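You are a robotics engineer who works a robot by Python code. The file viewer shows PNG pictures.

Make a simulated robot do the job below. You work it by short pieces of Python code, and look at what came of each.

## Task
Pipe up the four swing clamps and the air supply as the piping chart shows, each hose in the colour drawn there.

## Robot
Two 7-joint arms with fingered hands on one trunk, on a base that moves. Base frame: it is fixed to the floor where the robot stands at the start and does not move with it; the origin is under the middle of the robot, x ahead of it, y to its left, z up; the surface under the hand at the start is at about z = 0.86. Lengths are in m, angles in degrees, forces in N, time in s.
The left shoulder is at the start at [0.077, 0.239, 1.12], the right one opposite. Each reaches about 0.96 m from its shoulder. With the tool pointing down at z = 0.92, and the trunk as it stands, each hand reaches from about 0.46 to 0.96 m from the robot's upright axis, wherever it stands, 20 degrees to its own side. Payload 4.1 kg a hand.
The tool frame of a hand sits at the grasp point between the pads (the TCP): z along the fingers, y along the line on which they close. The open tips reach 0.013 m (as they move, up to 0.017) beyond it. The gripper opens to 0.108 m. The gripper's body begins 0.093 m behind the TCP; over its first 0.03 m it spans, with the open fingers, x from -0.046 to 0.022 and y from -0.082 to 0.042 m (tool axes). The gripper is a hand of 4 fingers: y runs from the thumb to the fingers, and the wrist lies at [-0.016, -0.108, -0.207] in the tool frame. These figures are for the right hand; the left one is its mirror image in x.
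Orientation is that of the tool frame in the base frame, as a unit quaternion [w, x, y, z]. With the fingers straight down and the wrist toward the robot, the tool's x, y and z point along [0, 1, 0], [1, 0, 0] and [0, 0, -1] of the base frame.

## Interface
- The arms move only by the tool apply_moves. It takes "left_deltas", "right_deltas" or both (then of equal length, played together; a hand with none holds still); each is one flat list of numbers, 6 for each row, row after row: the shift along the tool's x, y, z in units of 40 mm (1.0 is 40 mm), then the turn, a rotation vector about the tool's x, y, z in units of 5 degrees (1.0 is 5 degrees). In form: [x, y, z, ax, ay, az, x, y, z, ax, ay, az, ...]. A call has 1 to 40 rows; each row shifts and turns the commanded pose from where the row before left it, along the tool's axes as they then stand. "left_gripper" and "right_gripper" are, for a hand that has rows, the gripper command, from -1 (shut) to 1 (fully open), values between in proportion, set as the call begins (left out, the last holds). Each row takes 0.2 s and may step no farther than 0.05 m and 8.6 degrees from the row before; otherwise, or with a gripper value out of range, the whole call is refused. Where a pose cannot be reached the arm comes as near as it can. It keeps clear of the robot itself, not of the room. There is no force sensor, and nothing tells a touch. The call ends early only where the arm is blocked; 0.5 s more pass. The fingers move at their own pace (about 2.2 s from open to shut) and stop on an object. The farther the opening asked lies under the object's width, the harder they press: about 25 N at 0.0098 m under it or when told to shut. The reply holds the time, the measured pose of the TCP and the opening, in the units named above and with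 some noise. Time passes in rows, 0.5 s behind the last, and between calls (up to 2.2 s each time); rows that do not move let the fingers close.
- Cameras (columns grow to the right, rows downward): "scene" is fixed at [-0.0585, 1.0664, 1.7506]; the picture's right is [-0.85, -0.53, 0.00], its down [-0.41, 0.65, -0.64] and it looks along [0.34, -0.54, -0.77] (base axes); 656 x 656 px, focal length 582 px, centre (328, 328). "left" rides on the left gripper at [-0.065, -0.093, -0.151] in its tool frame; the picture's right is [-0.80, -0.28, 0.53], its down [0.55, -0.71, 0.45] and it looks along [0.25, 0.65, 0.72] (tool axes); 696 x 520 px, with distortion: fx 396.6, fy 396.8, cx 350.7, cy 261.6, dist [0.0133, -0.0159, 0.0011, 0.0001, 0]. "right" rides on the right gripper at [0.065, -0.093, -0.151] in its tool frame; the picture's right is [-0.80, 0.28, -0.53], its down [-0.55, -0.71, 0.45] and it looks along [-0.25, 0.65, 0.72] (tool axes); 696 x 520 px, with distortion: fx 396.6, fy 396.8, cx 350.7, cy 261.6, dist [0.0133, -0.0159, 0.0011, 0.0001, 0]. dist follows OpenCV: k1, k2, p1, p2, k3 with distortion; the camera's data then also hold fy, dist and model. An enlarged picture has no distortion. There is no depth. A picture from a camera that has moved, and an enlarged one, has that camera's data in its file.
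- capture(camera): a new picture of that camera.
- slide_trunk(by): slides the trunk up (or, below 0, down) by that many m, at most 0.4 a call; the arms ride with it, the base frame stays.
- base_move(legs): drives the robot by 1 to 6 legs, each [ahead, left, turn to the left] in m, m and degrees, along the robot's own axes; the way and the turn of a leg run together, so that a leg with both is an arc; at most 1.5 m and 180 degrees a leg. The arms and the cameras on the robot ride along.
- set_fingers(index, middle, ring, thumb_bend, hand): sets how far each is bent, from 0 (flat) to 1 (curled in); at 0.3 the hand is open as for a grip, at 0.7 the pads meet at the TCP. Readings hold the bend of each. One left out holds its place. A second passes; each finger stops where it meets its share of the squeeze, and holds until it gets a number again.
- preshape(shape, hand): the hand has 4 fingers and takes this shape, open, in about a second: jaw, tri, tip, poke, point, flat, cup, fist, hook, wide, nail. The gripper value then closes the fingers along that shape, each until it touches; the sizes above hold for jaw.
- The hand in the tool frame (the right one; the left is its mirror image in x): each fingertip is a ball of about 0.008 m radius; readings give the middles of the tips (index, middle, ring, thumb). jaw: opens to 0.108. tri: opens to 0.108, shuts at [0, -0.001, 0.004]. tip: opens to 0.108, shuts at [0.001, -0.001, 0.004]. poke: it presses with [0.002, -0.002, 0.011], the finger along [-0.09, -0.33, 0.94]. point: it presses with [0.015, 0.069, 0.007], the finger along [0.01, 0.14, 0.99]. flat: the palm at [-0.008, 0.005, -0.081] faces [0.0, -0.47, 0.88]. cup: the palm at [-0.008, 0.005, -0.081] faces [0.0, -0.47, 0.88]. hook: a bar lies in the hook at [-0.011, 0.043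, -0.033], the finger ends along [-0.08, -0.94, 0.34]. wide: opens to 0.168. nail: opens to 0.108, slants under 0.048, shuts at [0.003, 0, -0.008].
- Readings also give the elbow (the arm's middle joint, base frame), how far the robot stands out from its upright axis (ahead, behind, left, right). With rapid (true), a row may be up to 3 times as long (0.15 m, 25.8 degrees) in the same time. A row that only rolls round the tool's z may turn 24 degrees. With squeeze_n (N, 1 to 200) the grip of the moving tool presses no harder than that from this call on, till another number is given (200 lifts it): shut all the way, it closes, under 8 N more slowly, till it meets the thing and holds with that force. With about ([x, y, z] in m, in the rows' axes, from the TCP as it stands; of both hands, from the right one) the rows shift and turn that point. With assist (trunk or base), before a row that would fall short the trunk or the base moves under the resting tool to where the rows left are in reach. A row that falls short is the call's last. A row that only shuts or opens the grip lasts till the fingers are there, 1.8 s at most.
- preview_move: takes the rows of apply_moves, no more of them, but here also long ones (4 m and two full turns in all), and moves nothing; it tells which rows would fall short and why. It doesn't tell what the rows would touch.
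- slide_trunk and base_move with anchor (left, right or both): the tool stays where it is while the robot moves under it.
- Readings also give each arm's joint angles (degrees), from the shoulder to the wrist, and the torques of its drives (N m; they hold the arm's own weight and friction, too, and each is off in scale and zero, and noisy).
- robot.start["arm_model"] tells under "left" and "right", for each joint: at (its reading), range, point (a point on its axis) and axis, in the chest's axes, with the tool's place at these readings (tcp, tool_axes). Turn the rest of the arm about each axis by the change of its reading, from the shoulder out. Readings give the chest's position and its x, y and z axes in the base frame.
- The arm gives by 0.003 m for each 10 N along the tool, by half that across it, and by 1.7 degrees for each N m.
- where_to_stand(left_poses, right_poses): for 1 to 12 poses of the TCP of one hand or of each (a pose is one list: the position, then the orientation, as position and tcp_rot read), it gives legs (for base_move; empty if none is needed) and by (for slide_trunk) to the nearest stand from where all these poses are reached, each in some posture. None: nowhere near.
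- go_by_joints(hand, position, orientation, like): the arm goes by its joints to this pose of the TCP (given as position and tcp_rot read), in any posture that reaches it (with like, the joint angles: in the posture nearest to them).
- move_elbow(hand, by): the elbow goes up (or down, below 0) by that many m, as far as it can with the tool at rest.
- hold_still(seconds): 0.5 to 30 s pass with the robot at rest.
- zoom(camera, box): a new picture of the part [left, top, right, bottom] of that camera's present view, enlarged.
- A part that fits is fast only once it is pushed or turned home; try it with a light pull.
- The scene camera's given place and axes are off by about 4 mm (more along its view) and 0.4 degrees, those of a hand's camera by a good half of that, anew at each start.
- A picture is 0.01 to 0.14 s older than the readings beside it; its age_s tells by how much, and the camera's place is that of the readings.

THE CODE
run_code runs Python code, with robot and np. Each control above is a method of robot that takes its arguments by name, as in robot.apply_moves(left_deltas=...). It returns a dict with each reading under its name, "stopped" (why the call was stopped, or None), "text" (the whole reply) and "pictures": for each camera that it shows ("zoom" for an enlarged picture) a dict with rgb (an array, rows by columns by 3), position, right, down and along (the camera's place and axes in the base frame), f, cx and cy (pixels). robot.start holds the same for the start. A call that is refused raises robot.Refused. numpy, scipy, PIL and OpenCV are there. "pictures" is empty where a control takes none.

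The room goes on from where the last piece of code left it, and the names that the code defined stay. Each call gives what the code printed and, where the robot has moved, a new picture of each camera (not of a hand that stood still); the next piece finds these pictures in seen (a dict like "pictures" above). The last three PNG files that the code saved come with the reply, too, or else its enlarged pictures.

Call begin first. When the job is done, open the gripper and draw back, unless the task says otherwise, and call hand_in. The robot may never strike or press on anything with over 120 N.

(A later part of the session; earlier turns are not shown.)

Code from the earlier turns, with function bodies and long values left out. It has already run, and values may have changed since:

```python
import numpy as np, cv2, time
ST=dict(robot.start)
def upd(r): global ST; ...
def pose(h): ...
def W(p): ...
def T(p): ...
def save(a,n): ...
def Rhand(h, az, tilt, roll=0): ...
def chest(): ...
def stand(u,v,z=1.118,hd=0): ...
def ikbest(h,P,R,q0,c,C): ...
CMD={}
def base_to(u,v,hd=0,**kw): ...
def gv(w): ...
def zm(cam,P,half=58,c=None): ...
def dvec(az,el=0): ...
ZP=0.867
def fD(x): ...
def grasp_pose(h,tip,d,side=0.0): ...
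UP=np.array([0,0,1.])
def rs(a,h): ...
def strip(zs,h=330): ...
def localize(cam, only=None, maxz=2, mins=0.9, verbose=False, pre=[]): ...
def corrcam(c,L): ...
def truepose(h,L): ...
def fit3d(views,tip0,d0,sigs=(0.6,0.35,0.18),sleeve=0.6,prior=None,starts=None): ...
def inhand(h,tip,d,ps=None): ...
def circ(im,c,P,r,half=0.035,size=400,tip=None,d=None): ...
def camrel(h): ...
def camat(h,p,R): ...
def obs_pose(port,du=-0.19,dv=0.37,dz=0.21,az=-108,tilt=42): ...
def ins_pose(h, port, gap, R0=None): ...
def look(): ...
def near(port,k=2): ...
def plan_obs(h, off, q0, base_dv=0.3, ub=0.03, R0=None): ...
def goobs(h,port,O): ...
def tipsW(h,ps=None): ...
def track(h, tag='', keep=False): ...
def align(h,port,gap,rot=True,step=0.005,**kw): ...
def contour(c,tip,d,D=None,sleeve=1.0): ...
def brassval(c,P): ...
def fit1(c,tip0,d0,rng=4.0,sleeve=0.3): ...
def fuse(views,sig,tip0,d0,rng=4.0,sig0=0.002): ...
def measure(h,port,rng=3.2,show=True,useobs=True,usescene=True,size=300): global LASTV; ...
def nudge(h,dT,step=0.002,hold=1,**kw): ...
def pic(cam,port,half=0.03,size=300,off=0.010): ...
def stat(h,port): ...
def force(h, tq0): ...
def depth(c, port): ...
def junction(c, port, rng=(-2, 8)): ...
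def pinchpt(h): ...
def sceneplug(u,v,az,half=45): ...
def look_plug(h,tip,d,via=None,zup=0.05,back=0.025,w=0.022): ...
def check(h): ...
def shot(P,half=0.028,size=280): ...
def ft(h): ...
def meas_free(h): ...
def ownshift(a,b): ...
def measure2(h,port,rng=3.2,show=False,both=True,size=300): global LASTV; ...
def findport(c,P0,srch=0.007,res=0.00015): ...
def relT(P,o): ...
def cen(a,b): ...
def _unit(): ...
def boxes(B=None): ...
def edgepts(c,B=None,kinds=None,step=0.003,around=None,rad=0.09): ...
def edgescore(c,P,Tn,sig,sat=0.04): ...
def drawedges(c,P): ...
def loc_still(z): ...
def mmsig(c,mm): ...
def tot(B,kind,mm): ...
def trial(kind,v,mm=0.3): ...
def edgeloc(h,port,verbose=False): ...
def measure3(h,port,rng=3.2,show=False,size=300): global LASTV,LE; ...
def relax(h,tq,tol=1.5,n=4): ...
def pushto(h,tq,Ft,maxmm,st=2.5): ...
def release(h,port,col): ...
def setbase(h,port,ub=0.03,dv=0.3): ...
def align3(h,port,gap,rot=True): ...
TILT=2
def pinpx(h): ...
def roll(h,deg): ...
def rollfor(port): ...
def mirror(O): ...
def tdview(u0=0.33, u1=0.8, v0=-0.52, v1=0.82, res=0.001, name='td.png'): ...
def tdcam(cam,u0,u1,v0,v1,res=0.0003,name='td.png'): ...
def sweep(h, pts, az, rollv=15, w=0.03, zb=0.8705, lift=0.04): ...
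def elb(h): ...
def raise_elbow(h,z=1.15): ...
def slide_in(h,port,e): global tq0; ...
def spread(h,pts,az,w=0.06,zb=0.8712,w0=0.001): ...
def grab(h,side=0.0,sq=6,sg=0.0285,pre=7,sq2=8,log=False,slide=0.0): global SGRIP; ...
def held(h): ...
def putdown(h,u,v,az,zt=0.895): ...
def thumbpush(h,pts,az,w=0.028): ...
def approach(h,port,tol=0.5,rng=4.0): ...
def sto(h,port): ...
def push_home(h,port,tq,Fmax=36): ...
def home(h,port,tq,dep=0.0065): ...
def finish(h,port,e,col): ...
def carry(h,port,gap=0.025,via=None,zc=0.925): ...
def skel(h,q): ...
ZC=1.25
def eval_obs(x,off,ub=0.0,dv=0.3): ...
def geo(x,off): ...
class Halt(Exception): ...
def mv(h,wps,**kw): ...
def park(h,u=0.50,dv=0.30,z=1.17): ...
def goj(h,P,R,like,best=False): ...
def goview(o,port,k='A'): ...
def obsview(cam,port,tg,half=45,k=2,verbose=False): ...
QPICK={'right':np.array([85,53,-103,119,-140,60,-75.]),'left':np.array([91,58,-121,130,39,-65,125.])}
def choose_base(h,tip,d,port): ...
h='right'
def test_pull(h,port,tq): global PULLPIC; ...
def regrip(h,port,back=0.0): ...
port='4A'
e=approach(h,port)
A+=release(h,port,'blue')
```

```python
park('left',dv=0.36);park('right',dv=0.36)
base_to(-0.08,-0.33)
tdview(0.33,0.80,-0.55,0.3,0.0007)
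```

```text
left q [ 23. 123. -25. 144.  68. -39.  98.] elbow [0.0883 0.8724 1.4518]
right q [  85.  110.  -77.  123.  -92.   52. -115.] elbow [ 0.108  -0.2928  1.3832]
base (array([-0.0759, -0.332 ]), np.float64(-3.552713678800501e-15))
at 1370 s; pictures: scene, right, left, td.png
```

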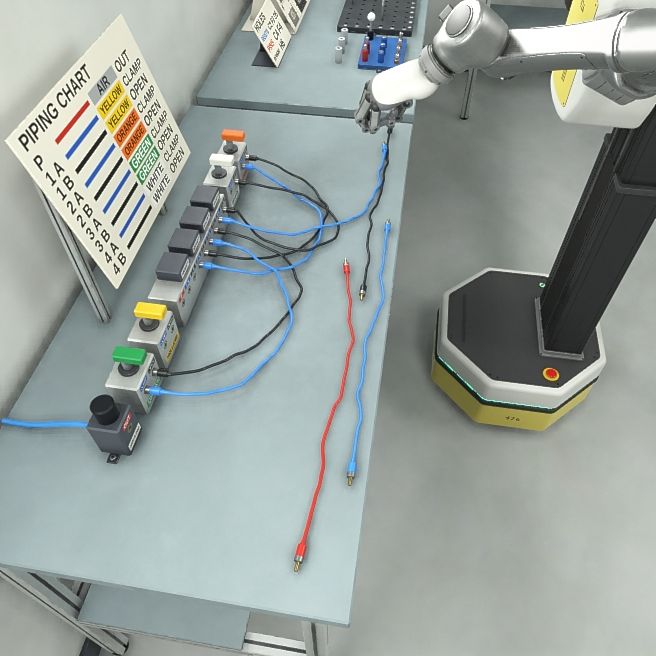

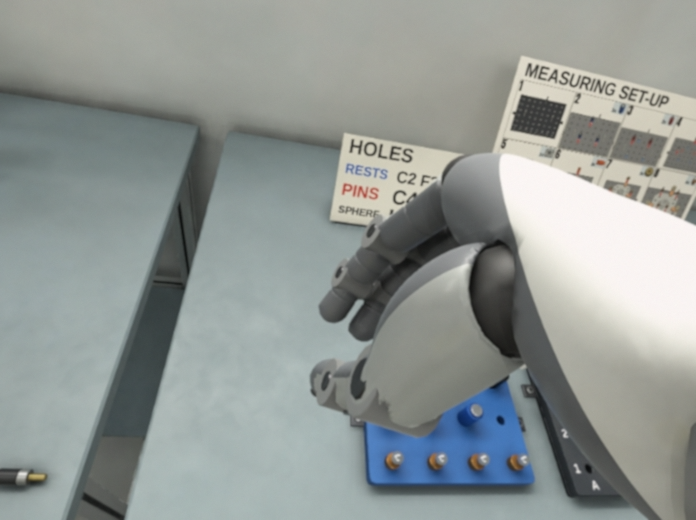

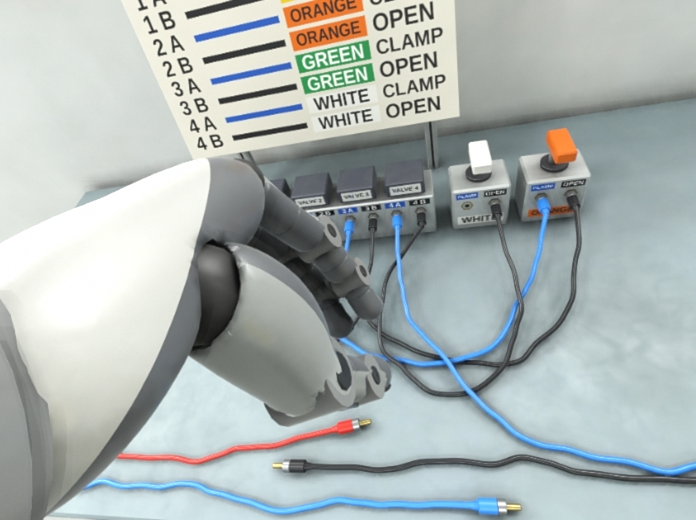

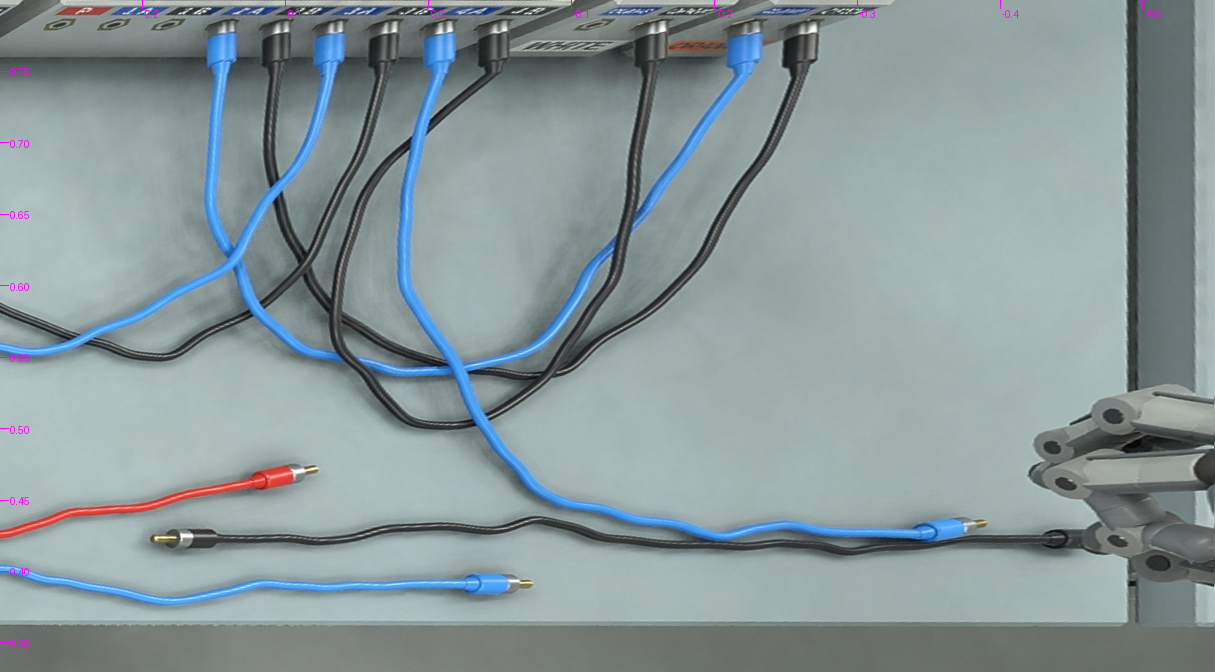

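```python
h='left'
goj(h,W([0.47,-0.05,1.0]),Rhand(h,-90,0,-10),QPICK[h])
sweep(h,[(0.466,-0.025),(0.468,-0.10),(0.476,-0.20),(0.486,-0.30)],-90,rollv=12)
print(elb(h),ST[h+'_joint angles'])
tdcam('left',0.38,0.56,-0.48,-0.25)
```

```text
left q [  99.   80. -119.  134.   51.  -50.   90.] elbow [0.2119 0.2086 1.3821]
down [-1.   0.1  2.2] [[ 0.4651 -0.0366  0.8702]
 [ 0.4655 -0.0167  0.869 ]
 [ 0.4203 -0.0251  0.8809]]
end [-4.1 -2.5  5.3]
[0.3744 0.0191 1.3002] [90.8, 40.2, -107.7, 123.7, 50.2, -67.1, 115.6]
at 1391 s; pictures: scene, left, td.png
```

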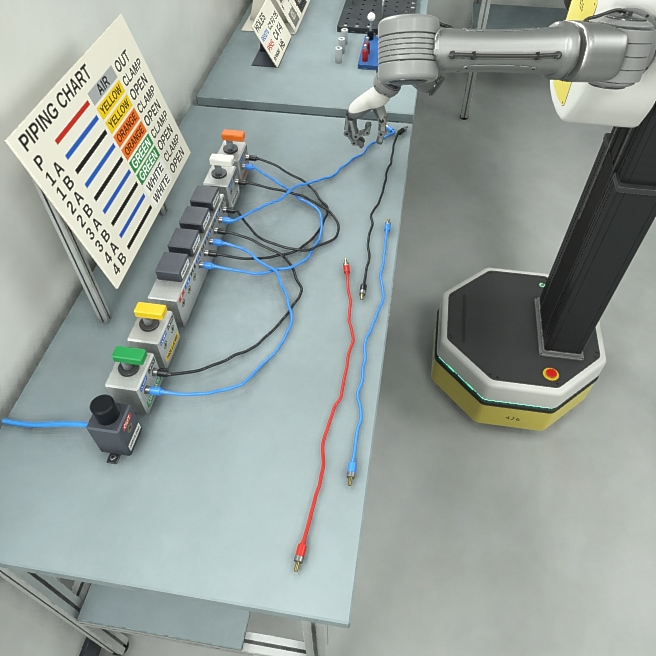

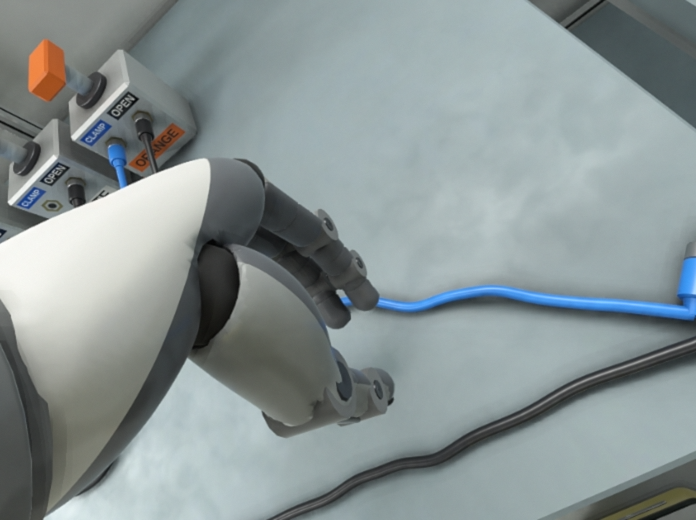

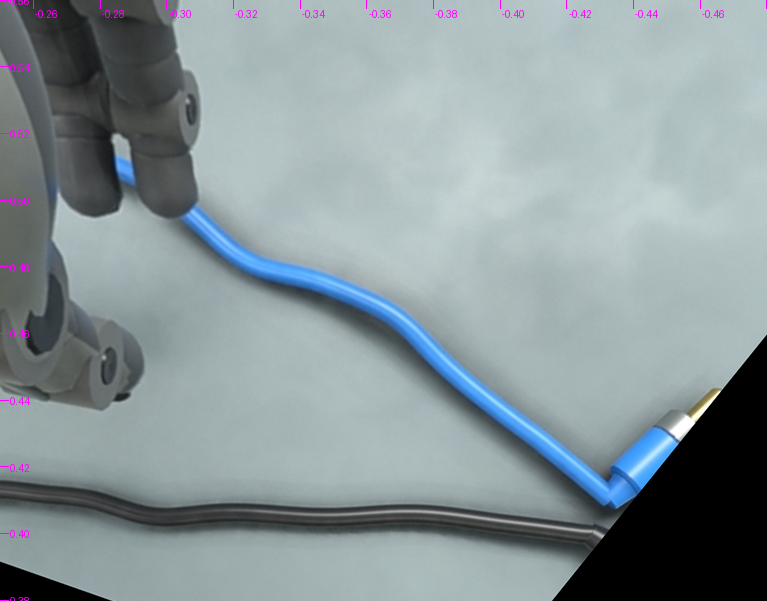

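```python
p0,R0=CMD[h];mv(h,[(W([0.47,-0.36,0.98]),Rhand(h,-100,TILT))],step=0.015,hold=2,quiet=True)
tdcam('left',0.34,0.52,-0.52,-0.34,res=0.00025);print(ST[h+'_joint angles'])
```

```text
[95.6, 37.3, -106.0, 126.8, 40.3, -69.7, 117.3]
at 1393 s; pictures: scene, left, td.png
```

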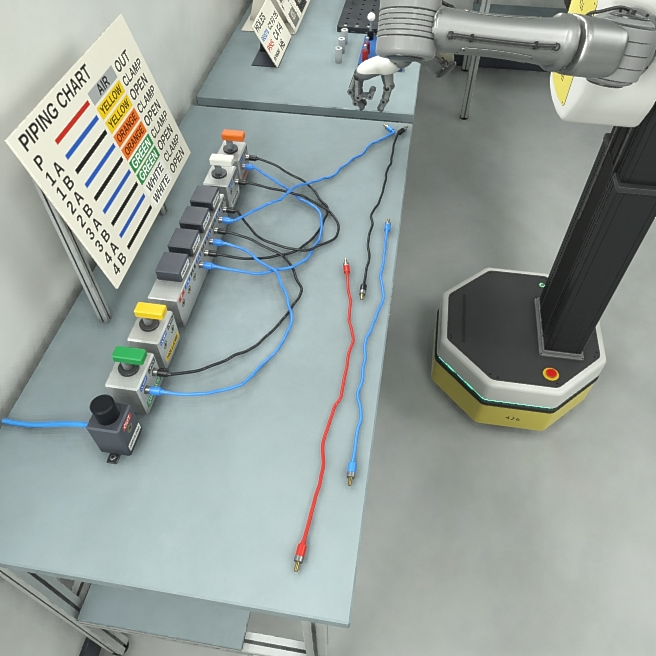

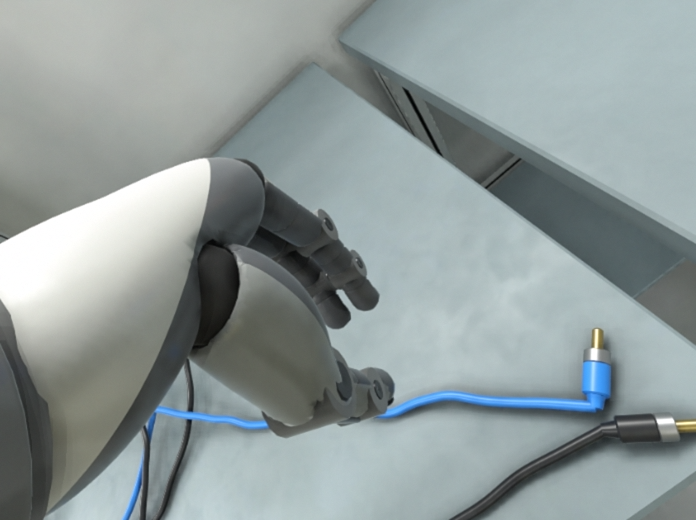

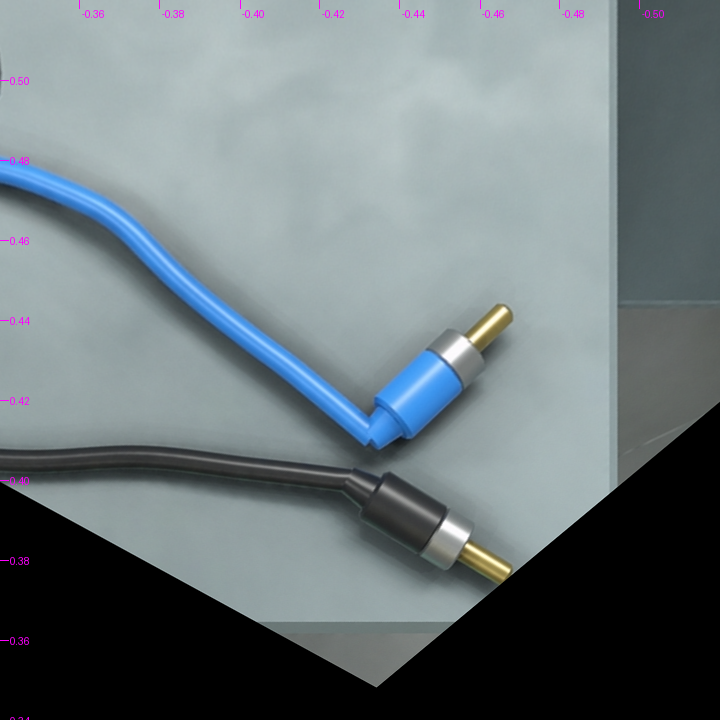

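```python
t,d=W([0.4425,-0.4665,ZP]),dvec(-47)
ub,vb=choose_base('left',t,d,'WC');print(ub,vb)
p,R=grasp_pose(h,t,d);c,C=chest();print(ikbest(h,p,R,np.array(ST['left_joint angles']),c,C))
```

```text
[(9, -0.08, 0.38, 9, 28, 120, 30), (9, -0.08, 0.3, 9, 21, 109, 23), (4, -0.03, 0.22, 4, 26, 102, 57), (2, -0.03, 0.38, 2, 32, 127, 64)]
-0.08 -0.438892356072757
(array([  86.2901,    6.8894, -101.0245,  103.8629,   62.5368,  -99.8559,  162.8924]), np.float64(0.010309508009164511), np.float64(9.107649421668356), 7)
at 1393 s; pictures: none, as the robot has not moved
```

```python
def draghose(h,u,v,az,path,zl=0.012):
    R=Rhand(h,az,TILT);P=W([u,v,0.8695])-R@pinchpt(h);p0,R0=CMD[h]
    mv(h,[(np.r_[p0[:2],max(p0[2],0.94)],R0),(P+UP*0.06,R),(P+UP*0.02,R)],grip=gv(0.02),hold=2,quiet=True,squeeze_n=200)
    mv(h,[(P+UP*0.006,R)],step=0.005,hold=1,frm='meas',quiet=True);tq=np.array(ST[h+'_joint torques']);nudge(h,[0,0,-0.006],step=0.003)
    for i in range(4):
        F=force(h,tq)
        if -F[2]>3: break
        nudge(h,[0,0,-0.001])
    print('press',F,tipsW(h)[:,2])
    upd(robot.apply_moves(**{h+'_deltas':[0]*6*5,h+'_gripper':-1,'squeeze_n':4}));print('closed',ST[h+'_grip_width'],ft(h))
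    nudge(h,[0,0,zl],step=0.002,hold=1);print('lifted',ST[h+'_grip_width'],ft(h))
    A=[rs(zm(h,pose(h)[0],120)['rgb'],300)]
    z=CMD[h][0][2]
    mv(h,[(W([a,b,z]),Rhand(h,c,TILT)) for a,b,c in path],step=0.008,ang=3,hold=1,quiet=True)
    mv(h,[(None,None)],grip=gv(0.024),hold=3,quiet=True,squeeze_n=200);nudge(h,[0,0,0.05],step=0.01)
    return A
A=draghose(h,0.4765,-0.343,-108,[(0.505,-0.29,-108),(0.53,-0.22,-100)]);save(np.hstack(A),'a.png')
tdcam('left',0.38,0.58,-0.46,-0.22)
```

```text
press [ 0.7  0.9 -5.9] [0.87   0.8687 0.869 ]
closed 0.0 [-10.2   2.3   4.6   9.1   3.5   5.5  -0.4 -11.2   4.2]
lifted 0.0 [-10.1   3.1   4.2   8.7   5.1   5.6  -1.6 -10.9   5. ]
at 1410 s; pictures: scene, left, a.png, td.png
```

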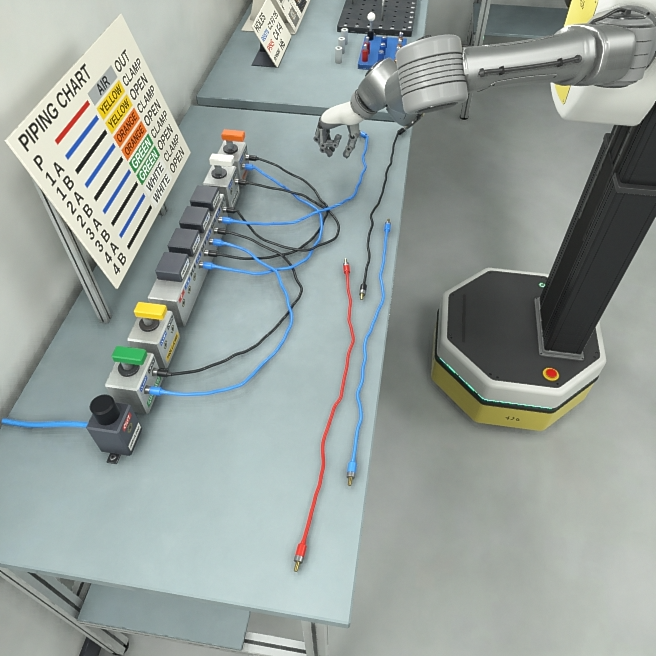

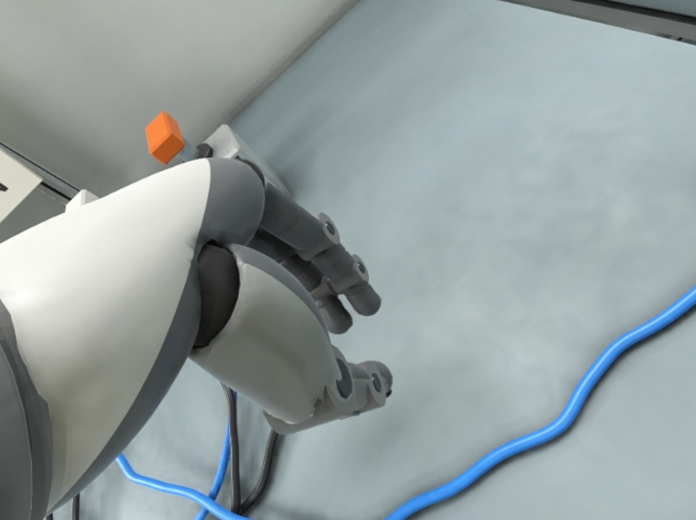

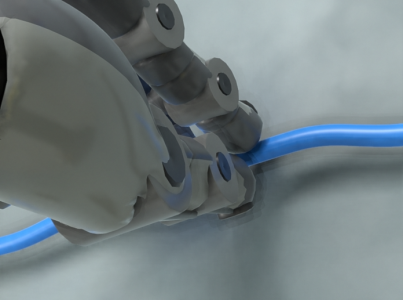

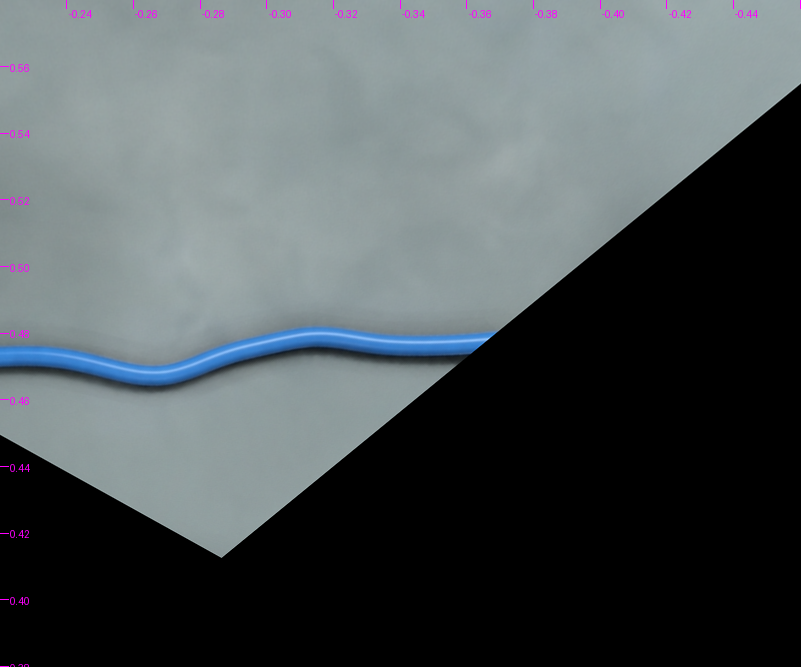

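```python
mv(h,[(W([0.50,-0.34,0.96]),Rhand(h,-85,TILT))],step=0.015,hold=2,quiet=True)
tdcam('left',0.36,0.56,-0.52,-0.32,res=0.0003);print(ST[h+'_joint angles'])
```

```text
[92.2, 36.2, -106.0, 122.0, 41.9, -75.4, 126.0]
at 1412 s; pictures: scene, left, td.png
```

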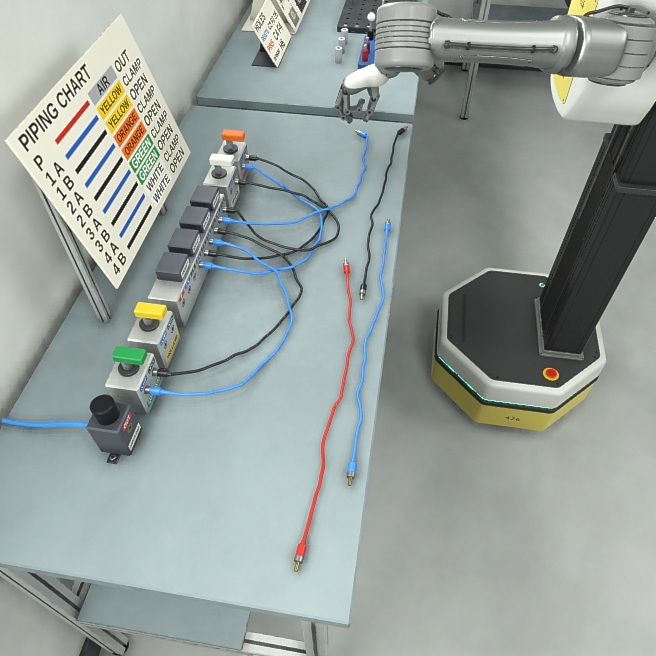

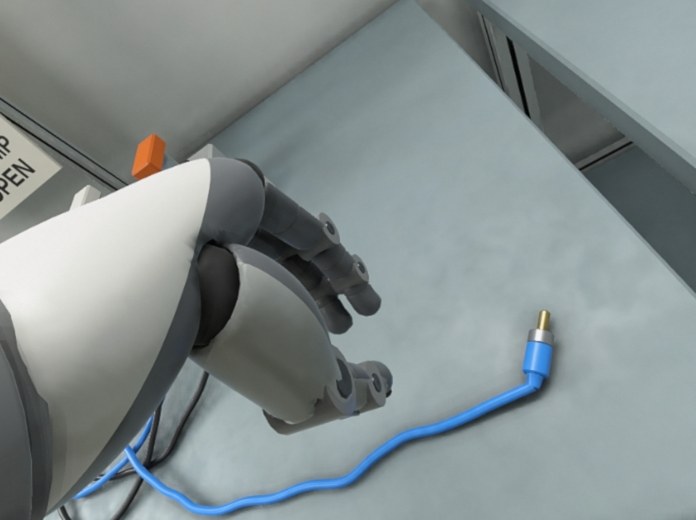

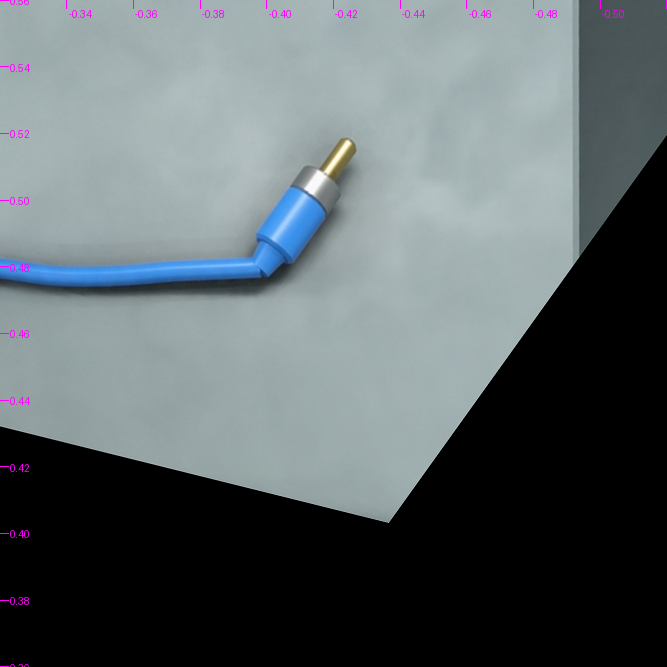

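```python
t,d=W([0.517,-0.425,ZP]),dvec(-34)
p,R=grasp_pose(h,t,d)
for ub in(-0.05,-0.1,-0.15,-0.2):
  for vb in(-0.36,-0.44,-0.52,-0.6):
    c,C=stand(ub,vb,ZC);q,e,m,j=ikbest(h,p+UP*0.03,R,np.array(ST['left_joint angles']),c,C);print(ub,vb,np.round(q),round(e,2),round(m),j)
```

```text
-0.05 -0.36 [  88.   15. -100.  104.   70. -100.  167.] 0.01 5 7
-0.05 -0.44 [  84.   26. -100.  115.   63. -102.  166.] 0.01 6 7
-0.05 -0.52 [  80.   38. -101.  122.   57. -101.  163.] 0.01 9 7
-0.05 -0.6 [  77.   50. -102.  127.   50.  -98.  157.] 0.01 15 7
-0.1 -0.36 [  90.   14. -102.   95.   70.  -94.  159.] 0.01 13 7
-0.1 -0.44 [  86.   26. -101.  106.   64.  -96.  159.] 0.01 13 7
-0.1 -0.52 [  82.   37. -102.  114.   58.  -95.  156.] 0.01 16 7
-0.1 -0.6 [  79.   48. -102.  118.   52.  -93.  152.] 0.0 20 7
-0.15 -0.36 [  92.   12. -105.   85.   72.  -89.  152.] 0.0 20 7
-0.15 -0.44 [  88.   24. -103.   96.   65.  -91.  152.] 0.0 20 7
-0.15 -0.52 [  84.   35. -103.  104.   60.  -90.  150.] 0.0 22 7
-0.15 -0.6 [  81.   45. -103.  109.   55.  -88.  146.] 0.0 26 7
-0.2 -0.36 [  93.    9. -108.   72.   76.  -83.  144.] 0.0 28 7
-0.2 -0.44 [  90.   21. -106.   85.   68.  -85.  145.] 0.0 27 7
-0.2 -0.52 [  86.   32. -105.   93.   62.  -84.  144.] 0.0 28 7
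-0.2 -0.6 [  83.   42. -105.   98.   57.  -82.  141.] 0.0 31 7
at 1412 s; pictures: none, as the robot has not moved
```

```python
mv(h,[(W([0.52,-0.33,0.99]),Rhand(h,-75,TILT))],step=0.015,quiet=True)
base_to(-0.16,-0.38)
A=[look_plug(h,t,d)];print(elb(h));A.append(grab(h,sq2=9));print(held(h));save(np.hstack(A),'a.png')
```

```text
base (array([-0.1611, -0.3835]), np.float64(0.09999999999999787))
own: tip [ 0.515  -0.4247  0.867 ] az -35.6 0.68 q [  90.   20. -100.   95.   68.  -95.  154.]
[ 0.3132 -0.1585  1.2619]
press [-0.5  0.2 -8.5] steps 2 tips z [0.8696 0.8691 0.8696] [401.2 328. ]
   closed w 0.0051 [ -9.1  11.9   4.7  10.4  11.    4.   -0.5 -15.8   4.5] [400.5 325.8]
   40 w 0.0059 [-10.1  11.3   5.    9.7  10.1   3.5   0.3 -13.9   4.2] [401.  325.8]
held? score 0.58 tip [-26.3  -1.7   6.5] dir [-0.998  0.009  0.024] w 0.0059 [ 11.3  10.1 -13.9]
True
at 1429 s; pictures: scene, right, left, a.png
```

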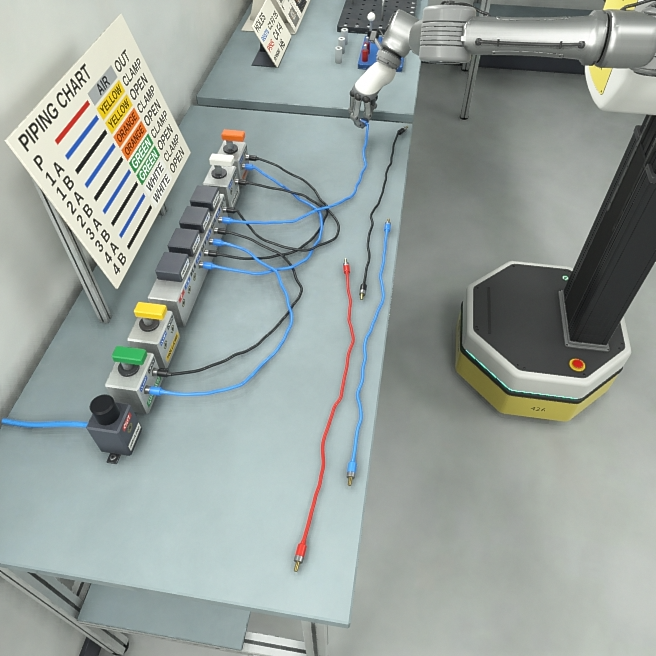

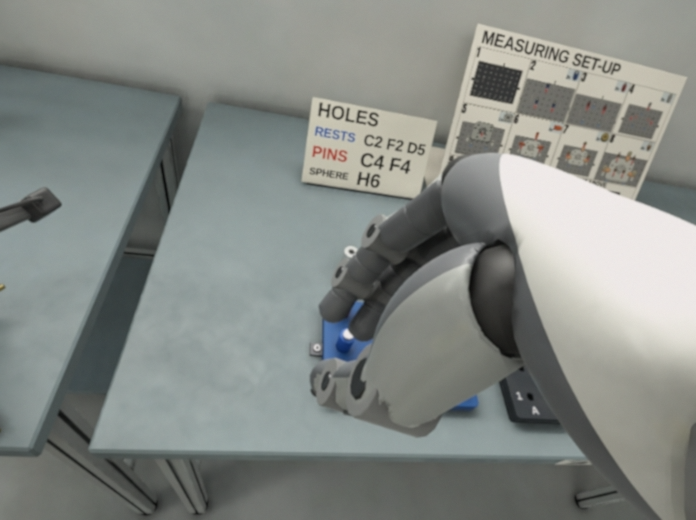

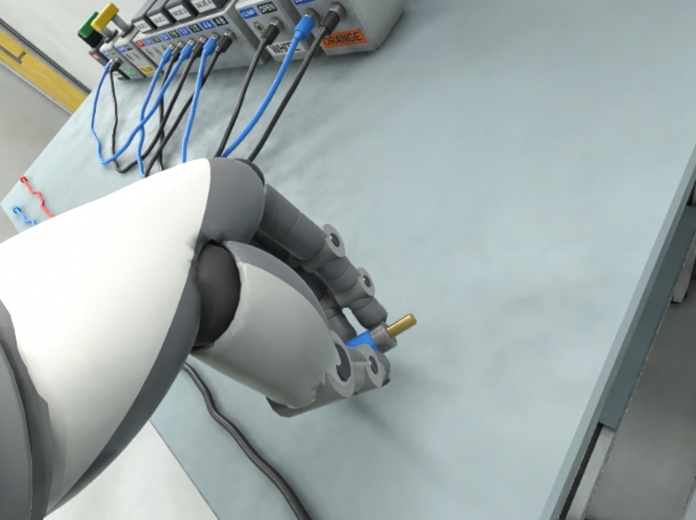

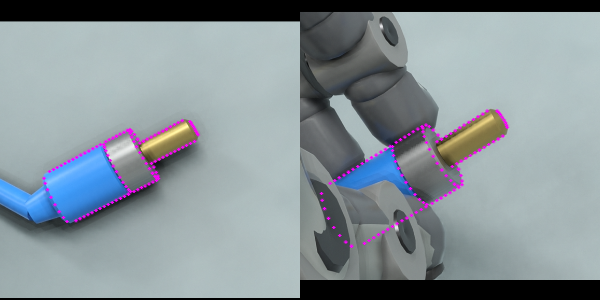

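```python
port='WC'
mv(h,[(np.r_[CMD[h][0][:2],0.94],CMD[h][1]),(W([0.51,-0.33,0.955]),Rhand(h,-35,TILT))],step=0.012,ang=4,hold=1)
base_to(-0.04,-0.30);print(held(h),T(pose(h)[0]))
A=[carry(h,port,via=[(W([0.655,-0.15,0.958]),Rhand(h,-15,TILT)),(W([0.675,-0.065,0.945]),Rhand(h,-3,TILT))])];print(held(h))
goview('right',port)
save(np.hstack(A),'a.png')
```

```text
left at [ 0.5117 -0.3295  0.9546] err mm [ 1.7  0.5 -0.4] deg [ 0.1  0.1 -0.1] w 0.0059 q [ 90.  29. -99.  97.  67. -93. 146.]
base (array([-0.0436, -0.2983]), np.float64(0.09999999999999787))
True [ 0.6326 -0.2455  0.9556]
left at [ 0.7108 -0.0579  0.9177] err mm [ 0.8 -0.1  1.9] deg [ 0.3 -0.1 -0.1] w 0.005 q [  83.   29. -102.   68.   72.  -98.  148.]
held? score 0.57 tip [-27.7  -2.2   7.1] dir [-0.998  0.004  0.027] w 0.005 [ 10.4  10.6 -14.9]
True
right q [  53.   56.  -73.   88.  -24.   42. -153.] elbow [ 0.3059 -0.7914  1.1493]
watcher q [  51.   54.  -72.   85.  -25.   43. -155.] elbow [ 0.3043 -0.7875  1.1278]
at 1444 s; pictures: scene, right, left, a.png
```

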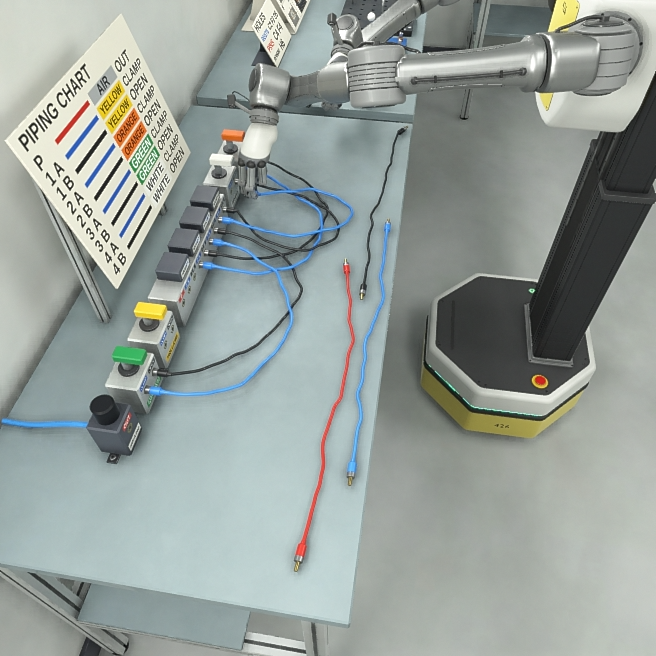

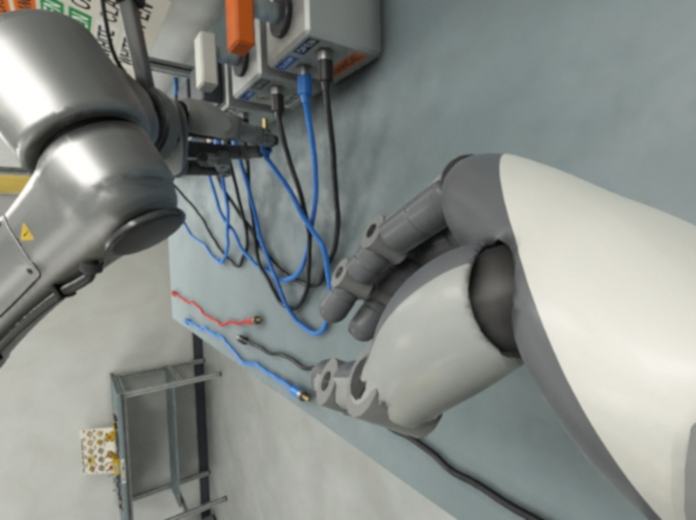

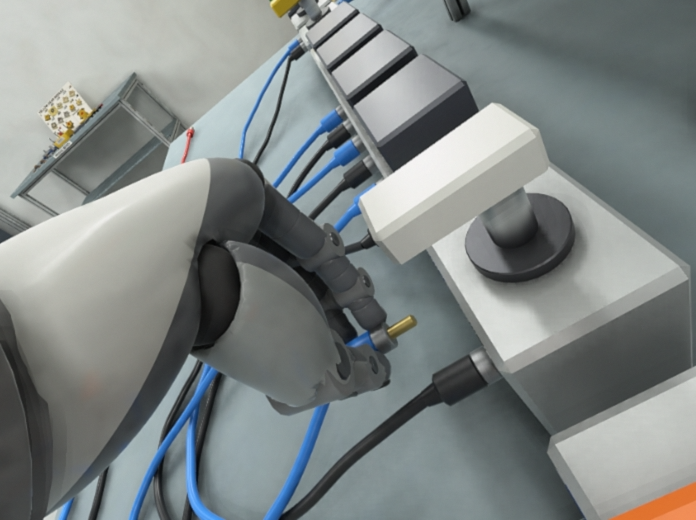

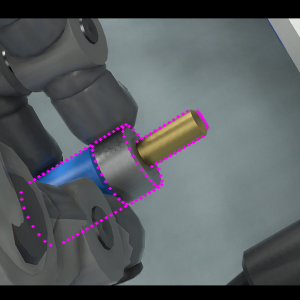

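```python
e=approach(h,port); save(LASTV,'b.png'); print(e, ST[h+'_joint angles'])
```

```text
tip-port [-23.18  -1.41  -0.06] az,el [-0.6  1. ] [('l', 0.57, -0.0, 0.1), ('r', 0.37, 0.0, -0.1)] n 1 edge 0.59 [ 1.8 -2.7  0.1] inhand [-26.4   0.2   7.8] w 0.0055
tip-port [-4.76  0.57 -0.92] az,el [-0.3 -0.7] [('l', 0.49, 0.0, 0.1), ('r', 0.38, -0.0, -0.1)] n 1 edge 0.6 [ 1.3 -3.1  1. ] inhand [-26.5  -0.2   8.7] w 0.0053
tip-port [-5.59  0.25 -0.17] az,el [ 1.8 -2.1] [('l', 0.48, -0.0, -0.1), ('r', 0.38, 0.0, 0.1)] n 1 edge 0.62 [ 0.9 -2.4  0.2] inhand [-25.5  -0.1   7.6] w 0.0053
tip-port [-5.63 -0.79  0.39] az,el [-1.1  0.4] [('l', 0.55, 0.0, 0.0), ('r', 0.4, -0.0, -0.0)] n 1 edge 0.6 [ 1.4 -3.1  0.7] inhand [-25.1   0.1   7.8] w 0.0053
tip-port [-5.35  0.01 -0.77] az,el [-1.3  0.5] [('l', 0.56, -0.0, -0.1), ('r', 0.41, 0.0, 0.1)] n 1 edge 0.64 [ 1.5 -1.2  0.3] inhand [-26.2  -1.    7.8] w 0.0053
[-0.0053  0.     -0.0008] [83.4, 27.3, -102.8, 63.4, 71.7, -95.8, 145.4]
at 1450 s; pictures: scene, left, b.png
```

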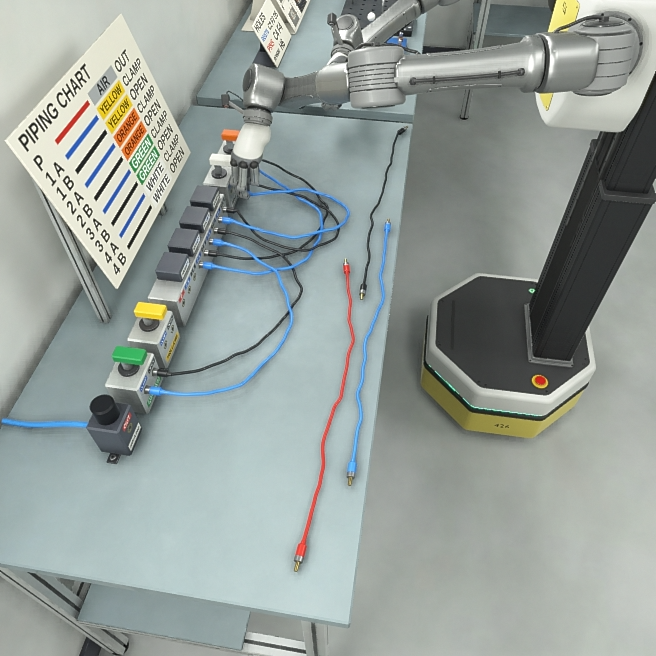

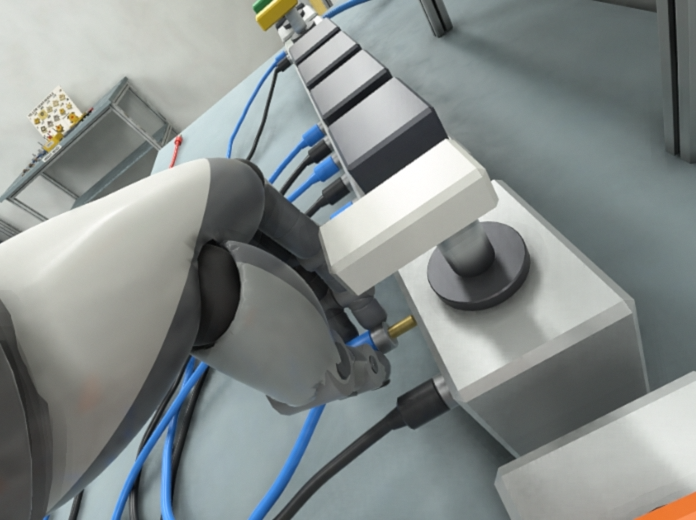

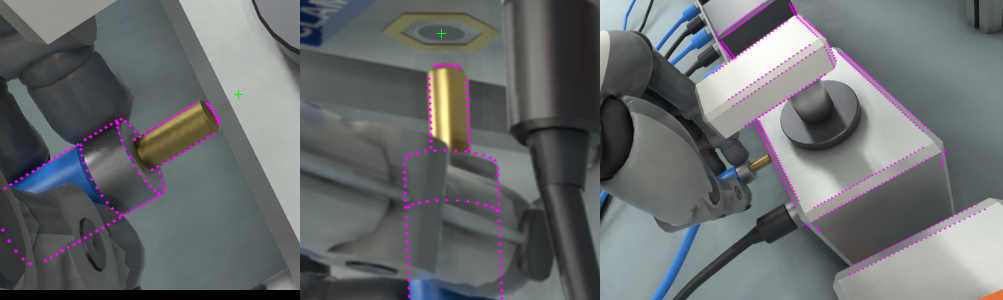

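```python
def push_home(h,port,tq,Fmax=32):
    for i in range(8):
        j=sto(h,port);F=force(h,tq);print(j,F,end=' | ')
        if (j[0]<1.5 and F[0]>21) or F[0]>Fmax or (j[1]<0.55 and F[0]>24): break
        nudge(h,[0.0016,-np.clip(F[1],-4,4)*0.0001,-np.clip(F[2],-4,4)*0.0001],step=0.0008,hold=0)
    print();return j[0]<1.5
finish(h,port,e,'blue')
```

```text
[(-0.5, 0.5), (0.5, 0.6), (1.5, 0.9), (2.5, 1.4), (4.0, 2.7), (5.5, 6.9), (7.0, 6.0), (8.5, 8.2)] [ 8.2  2.2 -1.9]
relax [ 1.7  1.  -0.7]
standoff before (6.5, 1.5)
closed [-0.3  0.2 -0.8] 0.0044 [-10.4   8.8   4.6   9.3   6.    4.2   0.2 -14.1   3.5]
push [(2.5, 8.2), (5.0, 11.4), (7.5, 17.2), (9.3, 12.1), (11.8, 14.1), (14.3, 20.3), (15.0, 20.5), (15.6, 24.0)]
(-1.6, 0.67) [24.  -2.7 -2.3] | 
pull [(4.0, 13.0), (8.0, 3.9), (11.2, -3.7)] push [(4.0, 4.6), (8.0, 13.3), (11.3, 23.7)]
relax [ 1.9 -1.  -0.6] standoff pulled (0.45, 1.11)
standoff (0.45, 0.96) -1 (0.45, 0.96)
at 1490 s; pictures: scene, left, p.png, a.png
```

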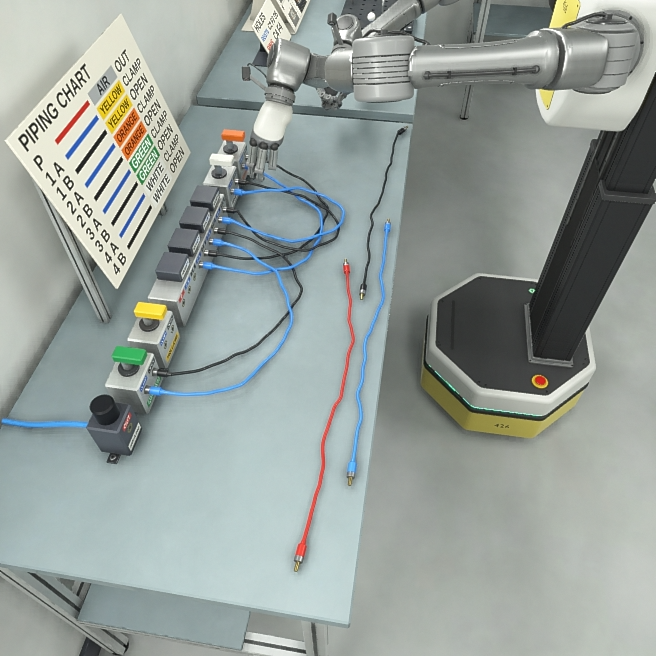

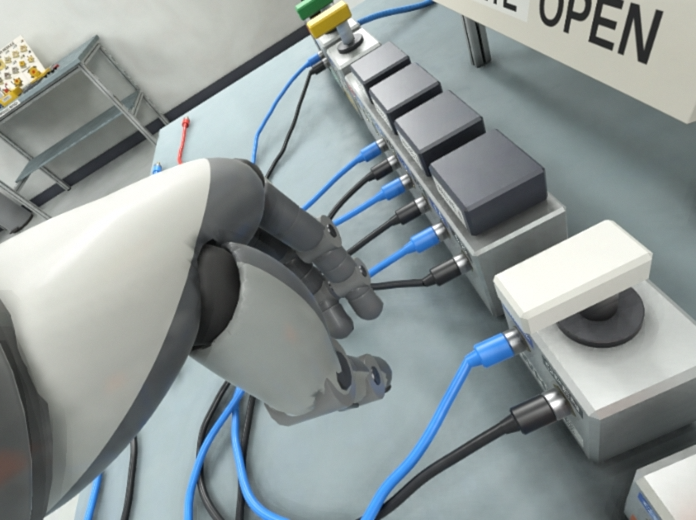

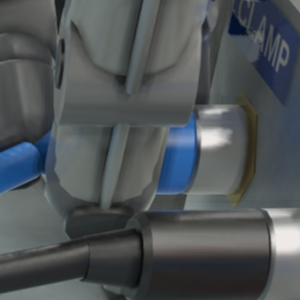

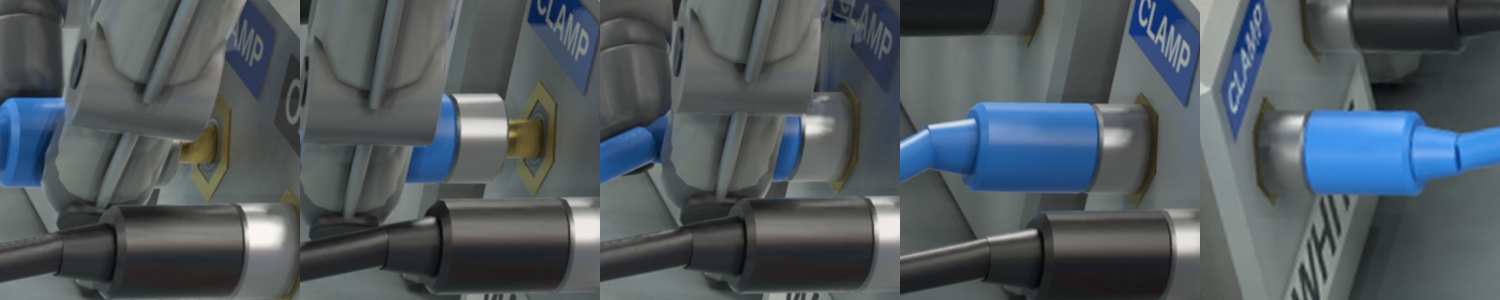

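```python
park('right',dv=0.36)
mv('left',[(W([0.58,-0.08,1.05]),Rhand('left',-50,TILT))],step=0.02,quiet=True)
tdview()
t,d=sceneplug(0.472,0.078,-78,half=35)
ub,vb=choose_base('left',t,d,'P');print(ub,vb)
```

```text
right q [  79.  112.  -72.  124.  -93.   51. -113.] elbow [ 0.0529 -0.8975  1.3954]
scene: tip [0.4714 0.0827 0.867 ] az -77.9 0.66
[(15, -0.08, 0.3, 15, 32, 129, 34), (13, -0.03, 0.22, 13, 27, 131, 61), (13, -0.08, 0.38, 13, 32, 131, 34), (8, -0.03, 0.3, 8, 30, 136, 65)]
-0.08 -0.003612026405985347
at 1496 s; pictures: scene, right, left, td.png
```

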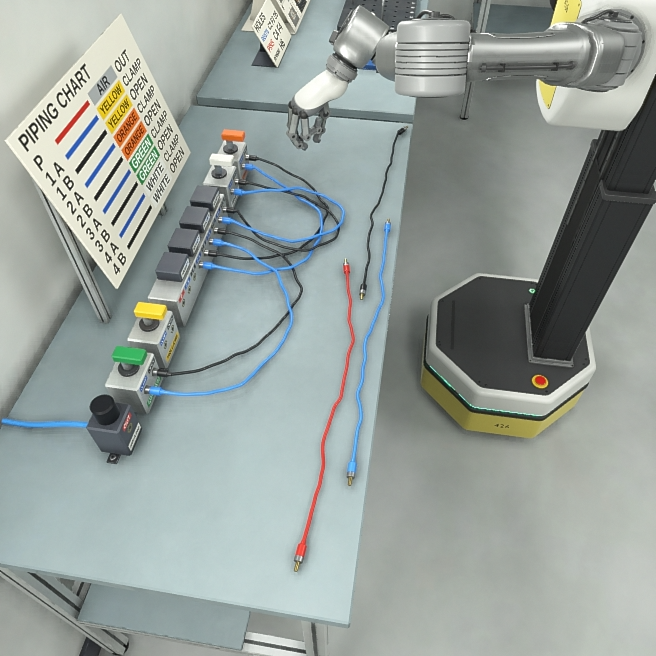

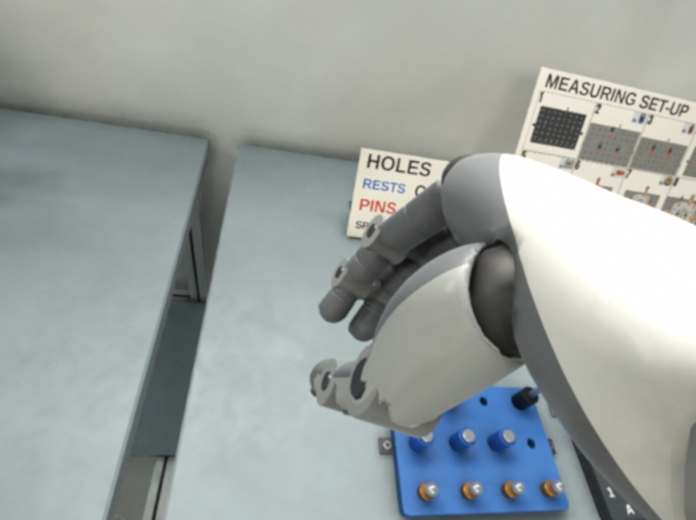

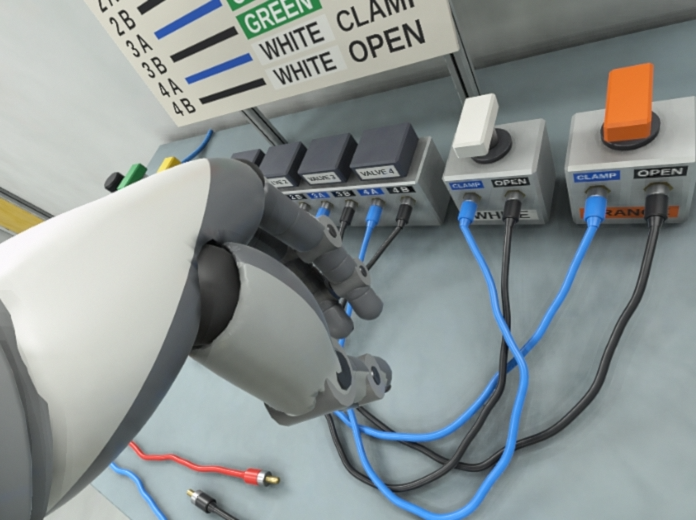

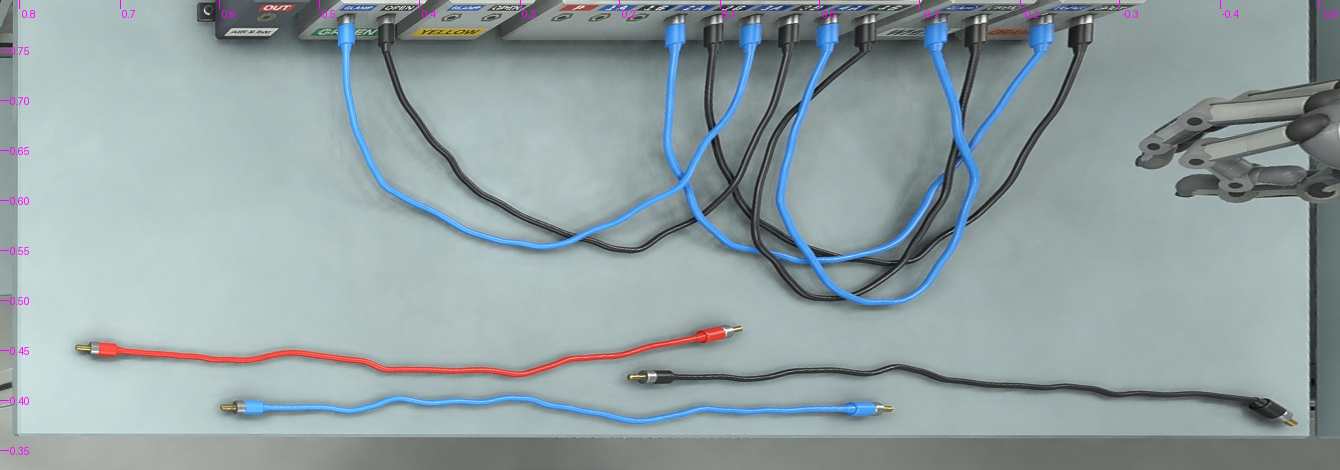

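```python
h='left'
base_to(-0.12,0.02)
A=[look_plug(h,t,d)];print(elb(h));A.append(grab(h,sq2=9));print(held(h));save(np.hstack(A),'a.png')
```

```text
base (array([-0.1209,  0.0195]), np.float64(0.8999999999999986))
own: tip [0.4706 0.0819 0.867 ] az -77.6 0.66 q [  83.   49. -107.  126.   33.  -76.  125.]
[0.3028 0.4454 1.2685]
press [ 0.5 -0.2 -7.8] steps 1 tips z [0.8701 0.8693 0.8706] [398.1 325.5]
   closed w 0.0076 [ -9.9  11.4   4.6   9.1  10.8   4.2   0.6 -14.1   4.8] [398.9 327.2]
   40 w 0.0063 [-10.3  10.9   5.2  10.4  12.4   3.8  -0.4 -12.9   4.1] [398.6 326. ]
held? score 0.55 tip [-26.7  -1.8   6.6] dir [-0.998  0.014  0.021] w 0.0063 [ 10.9  12.4 -12.9]
True
at 1511 s; pictures: scene, right, left, a.png
```

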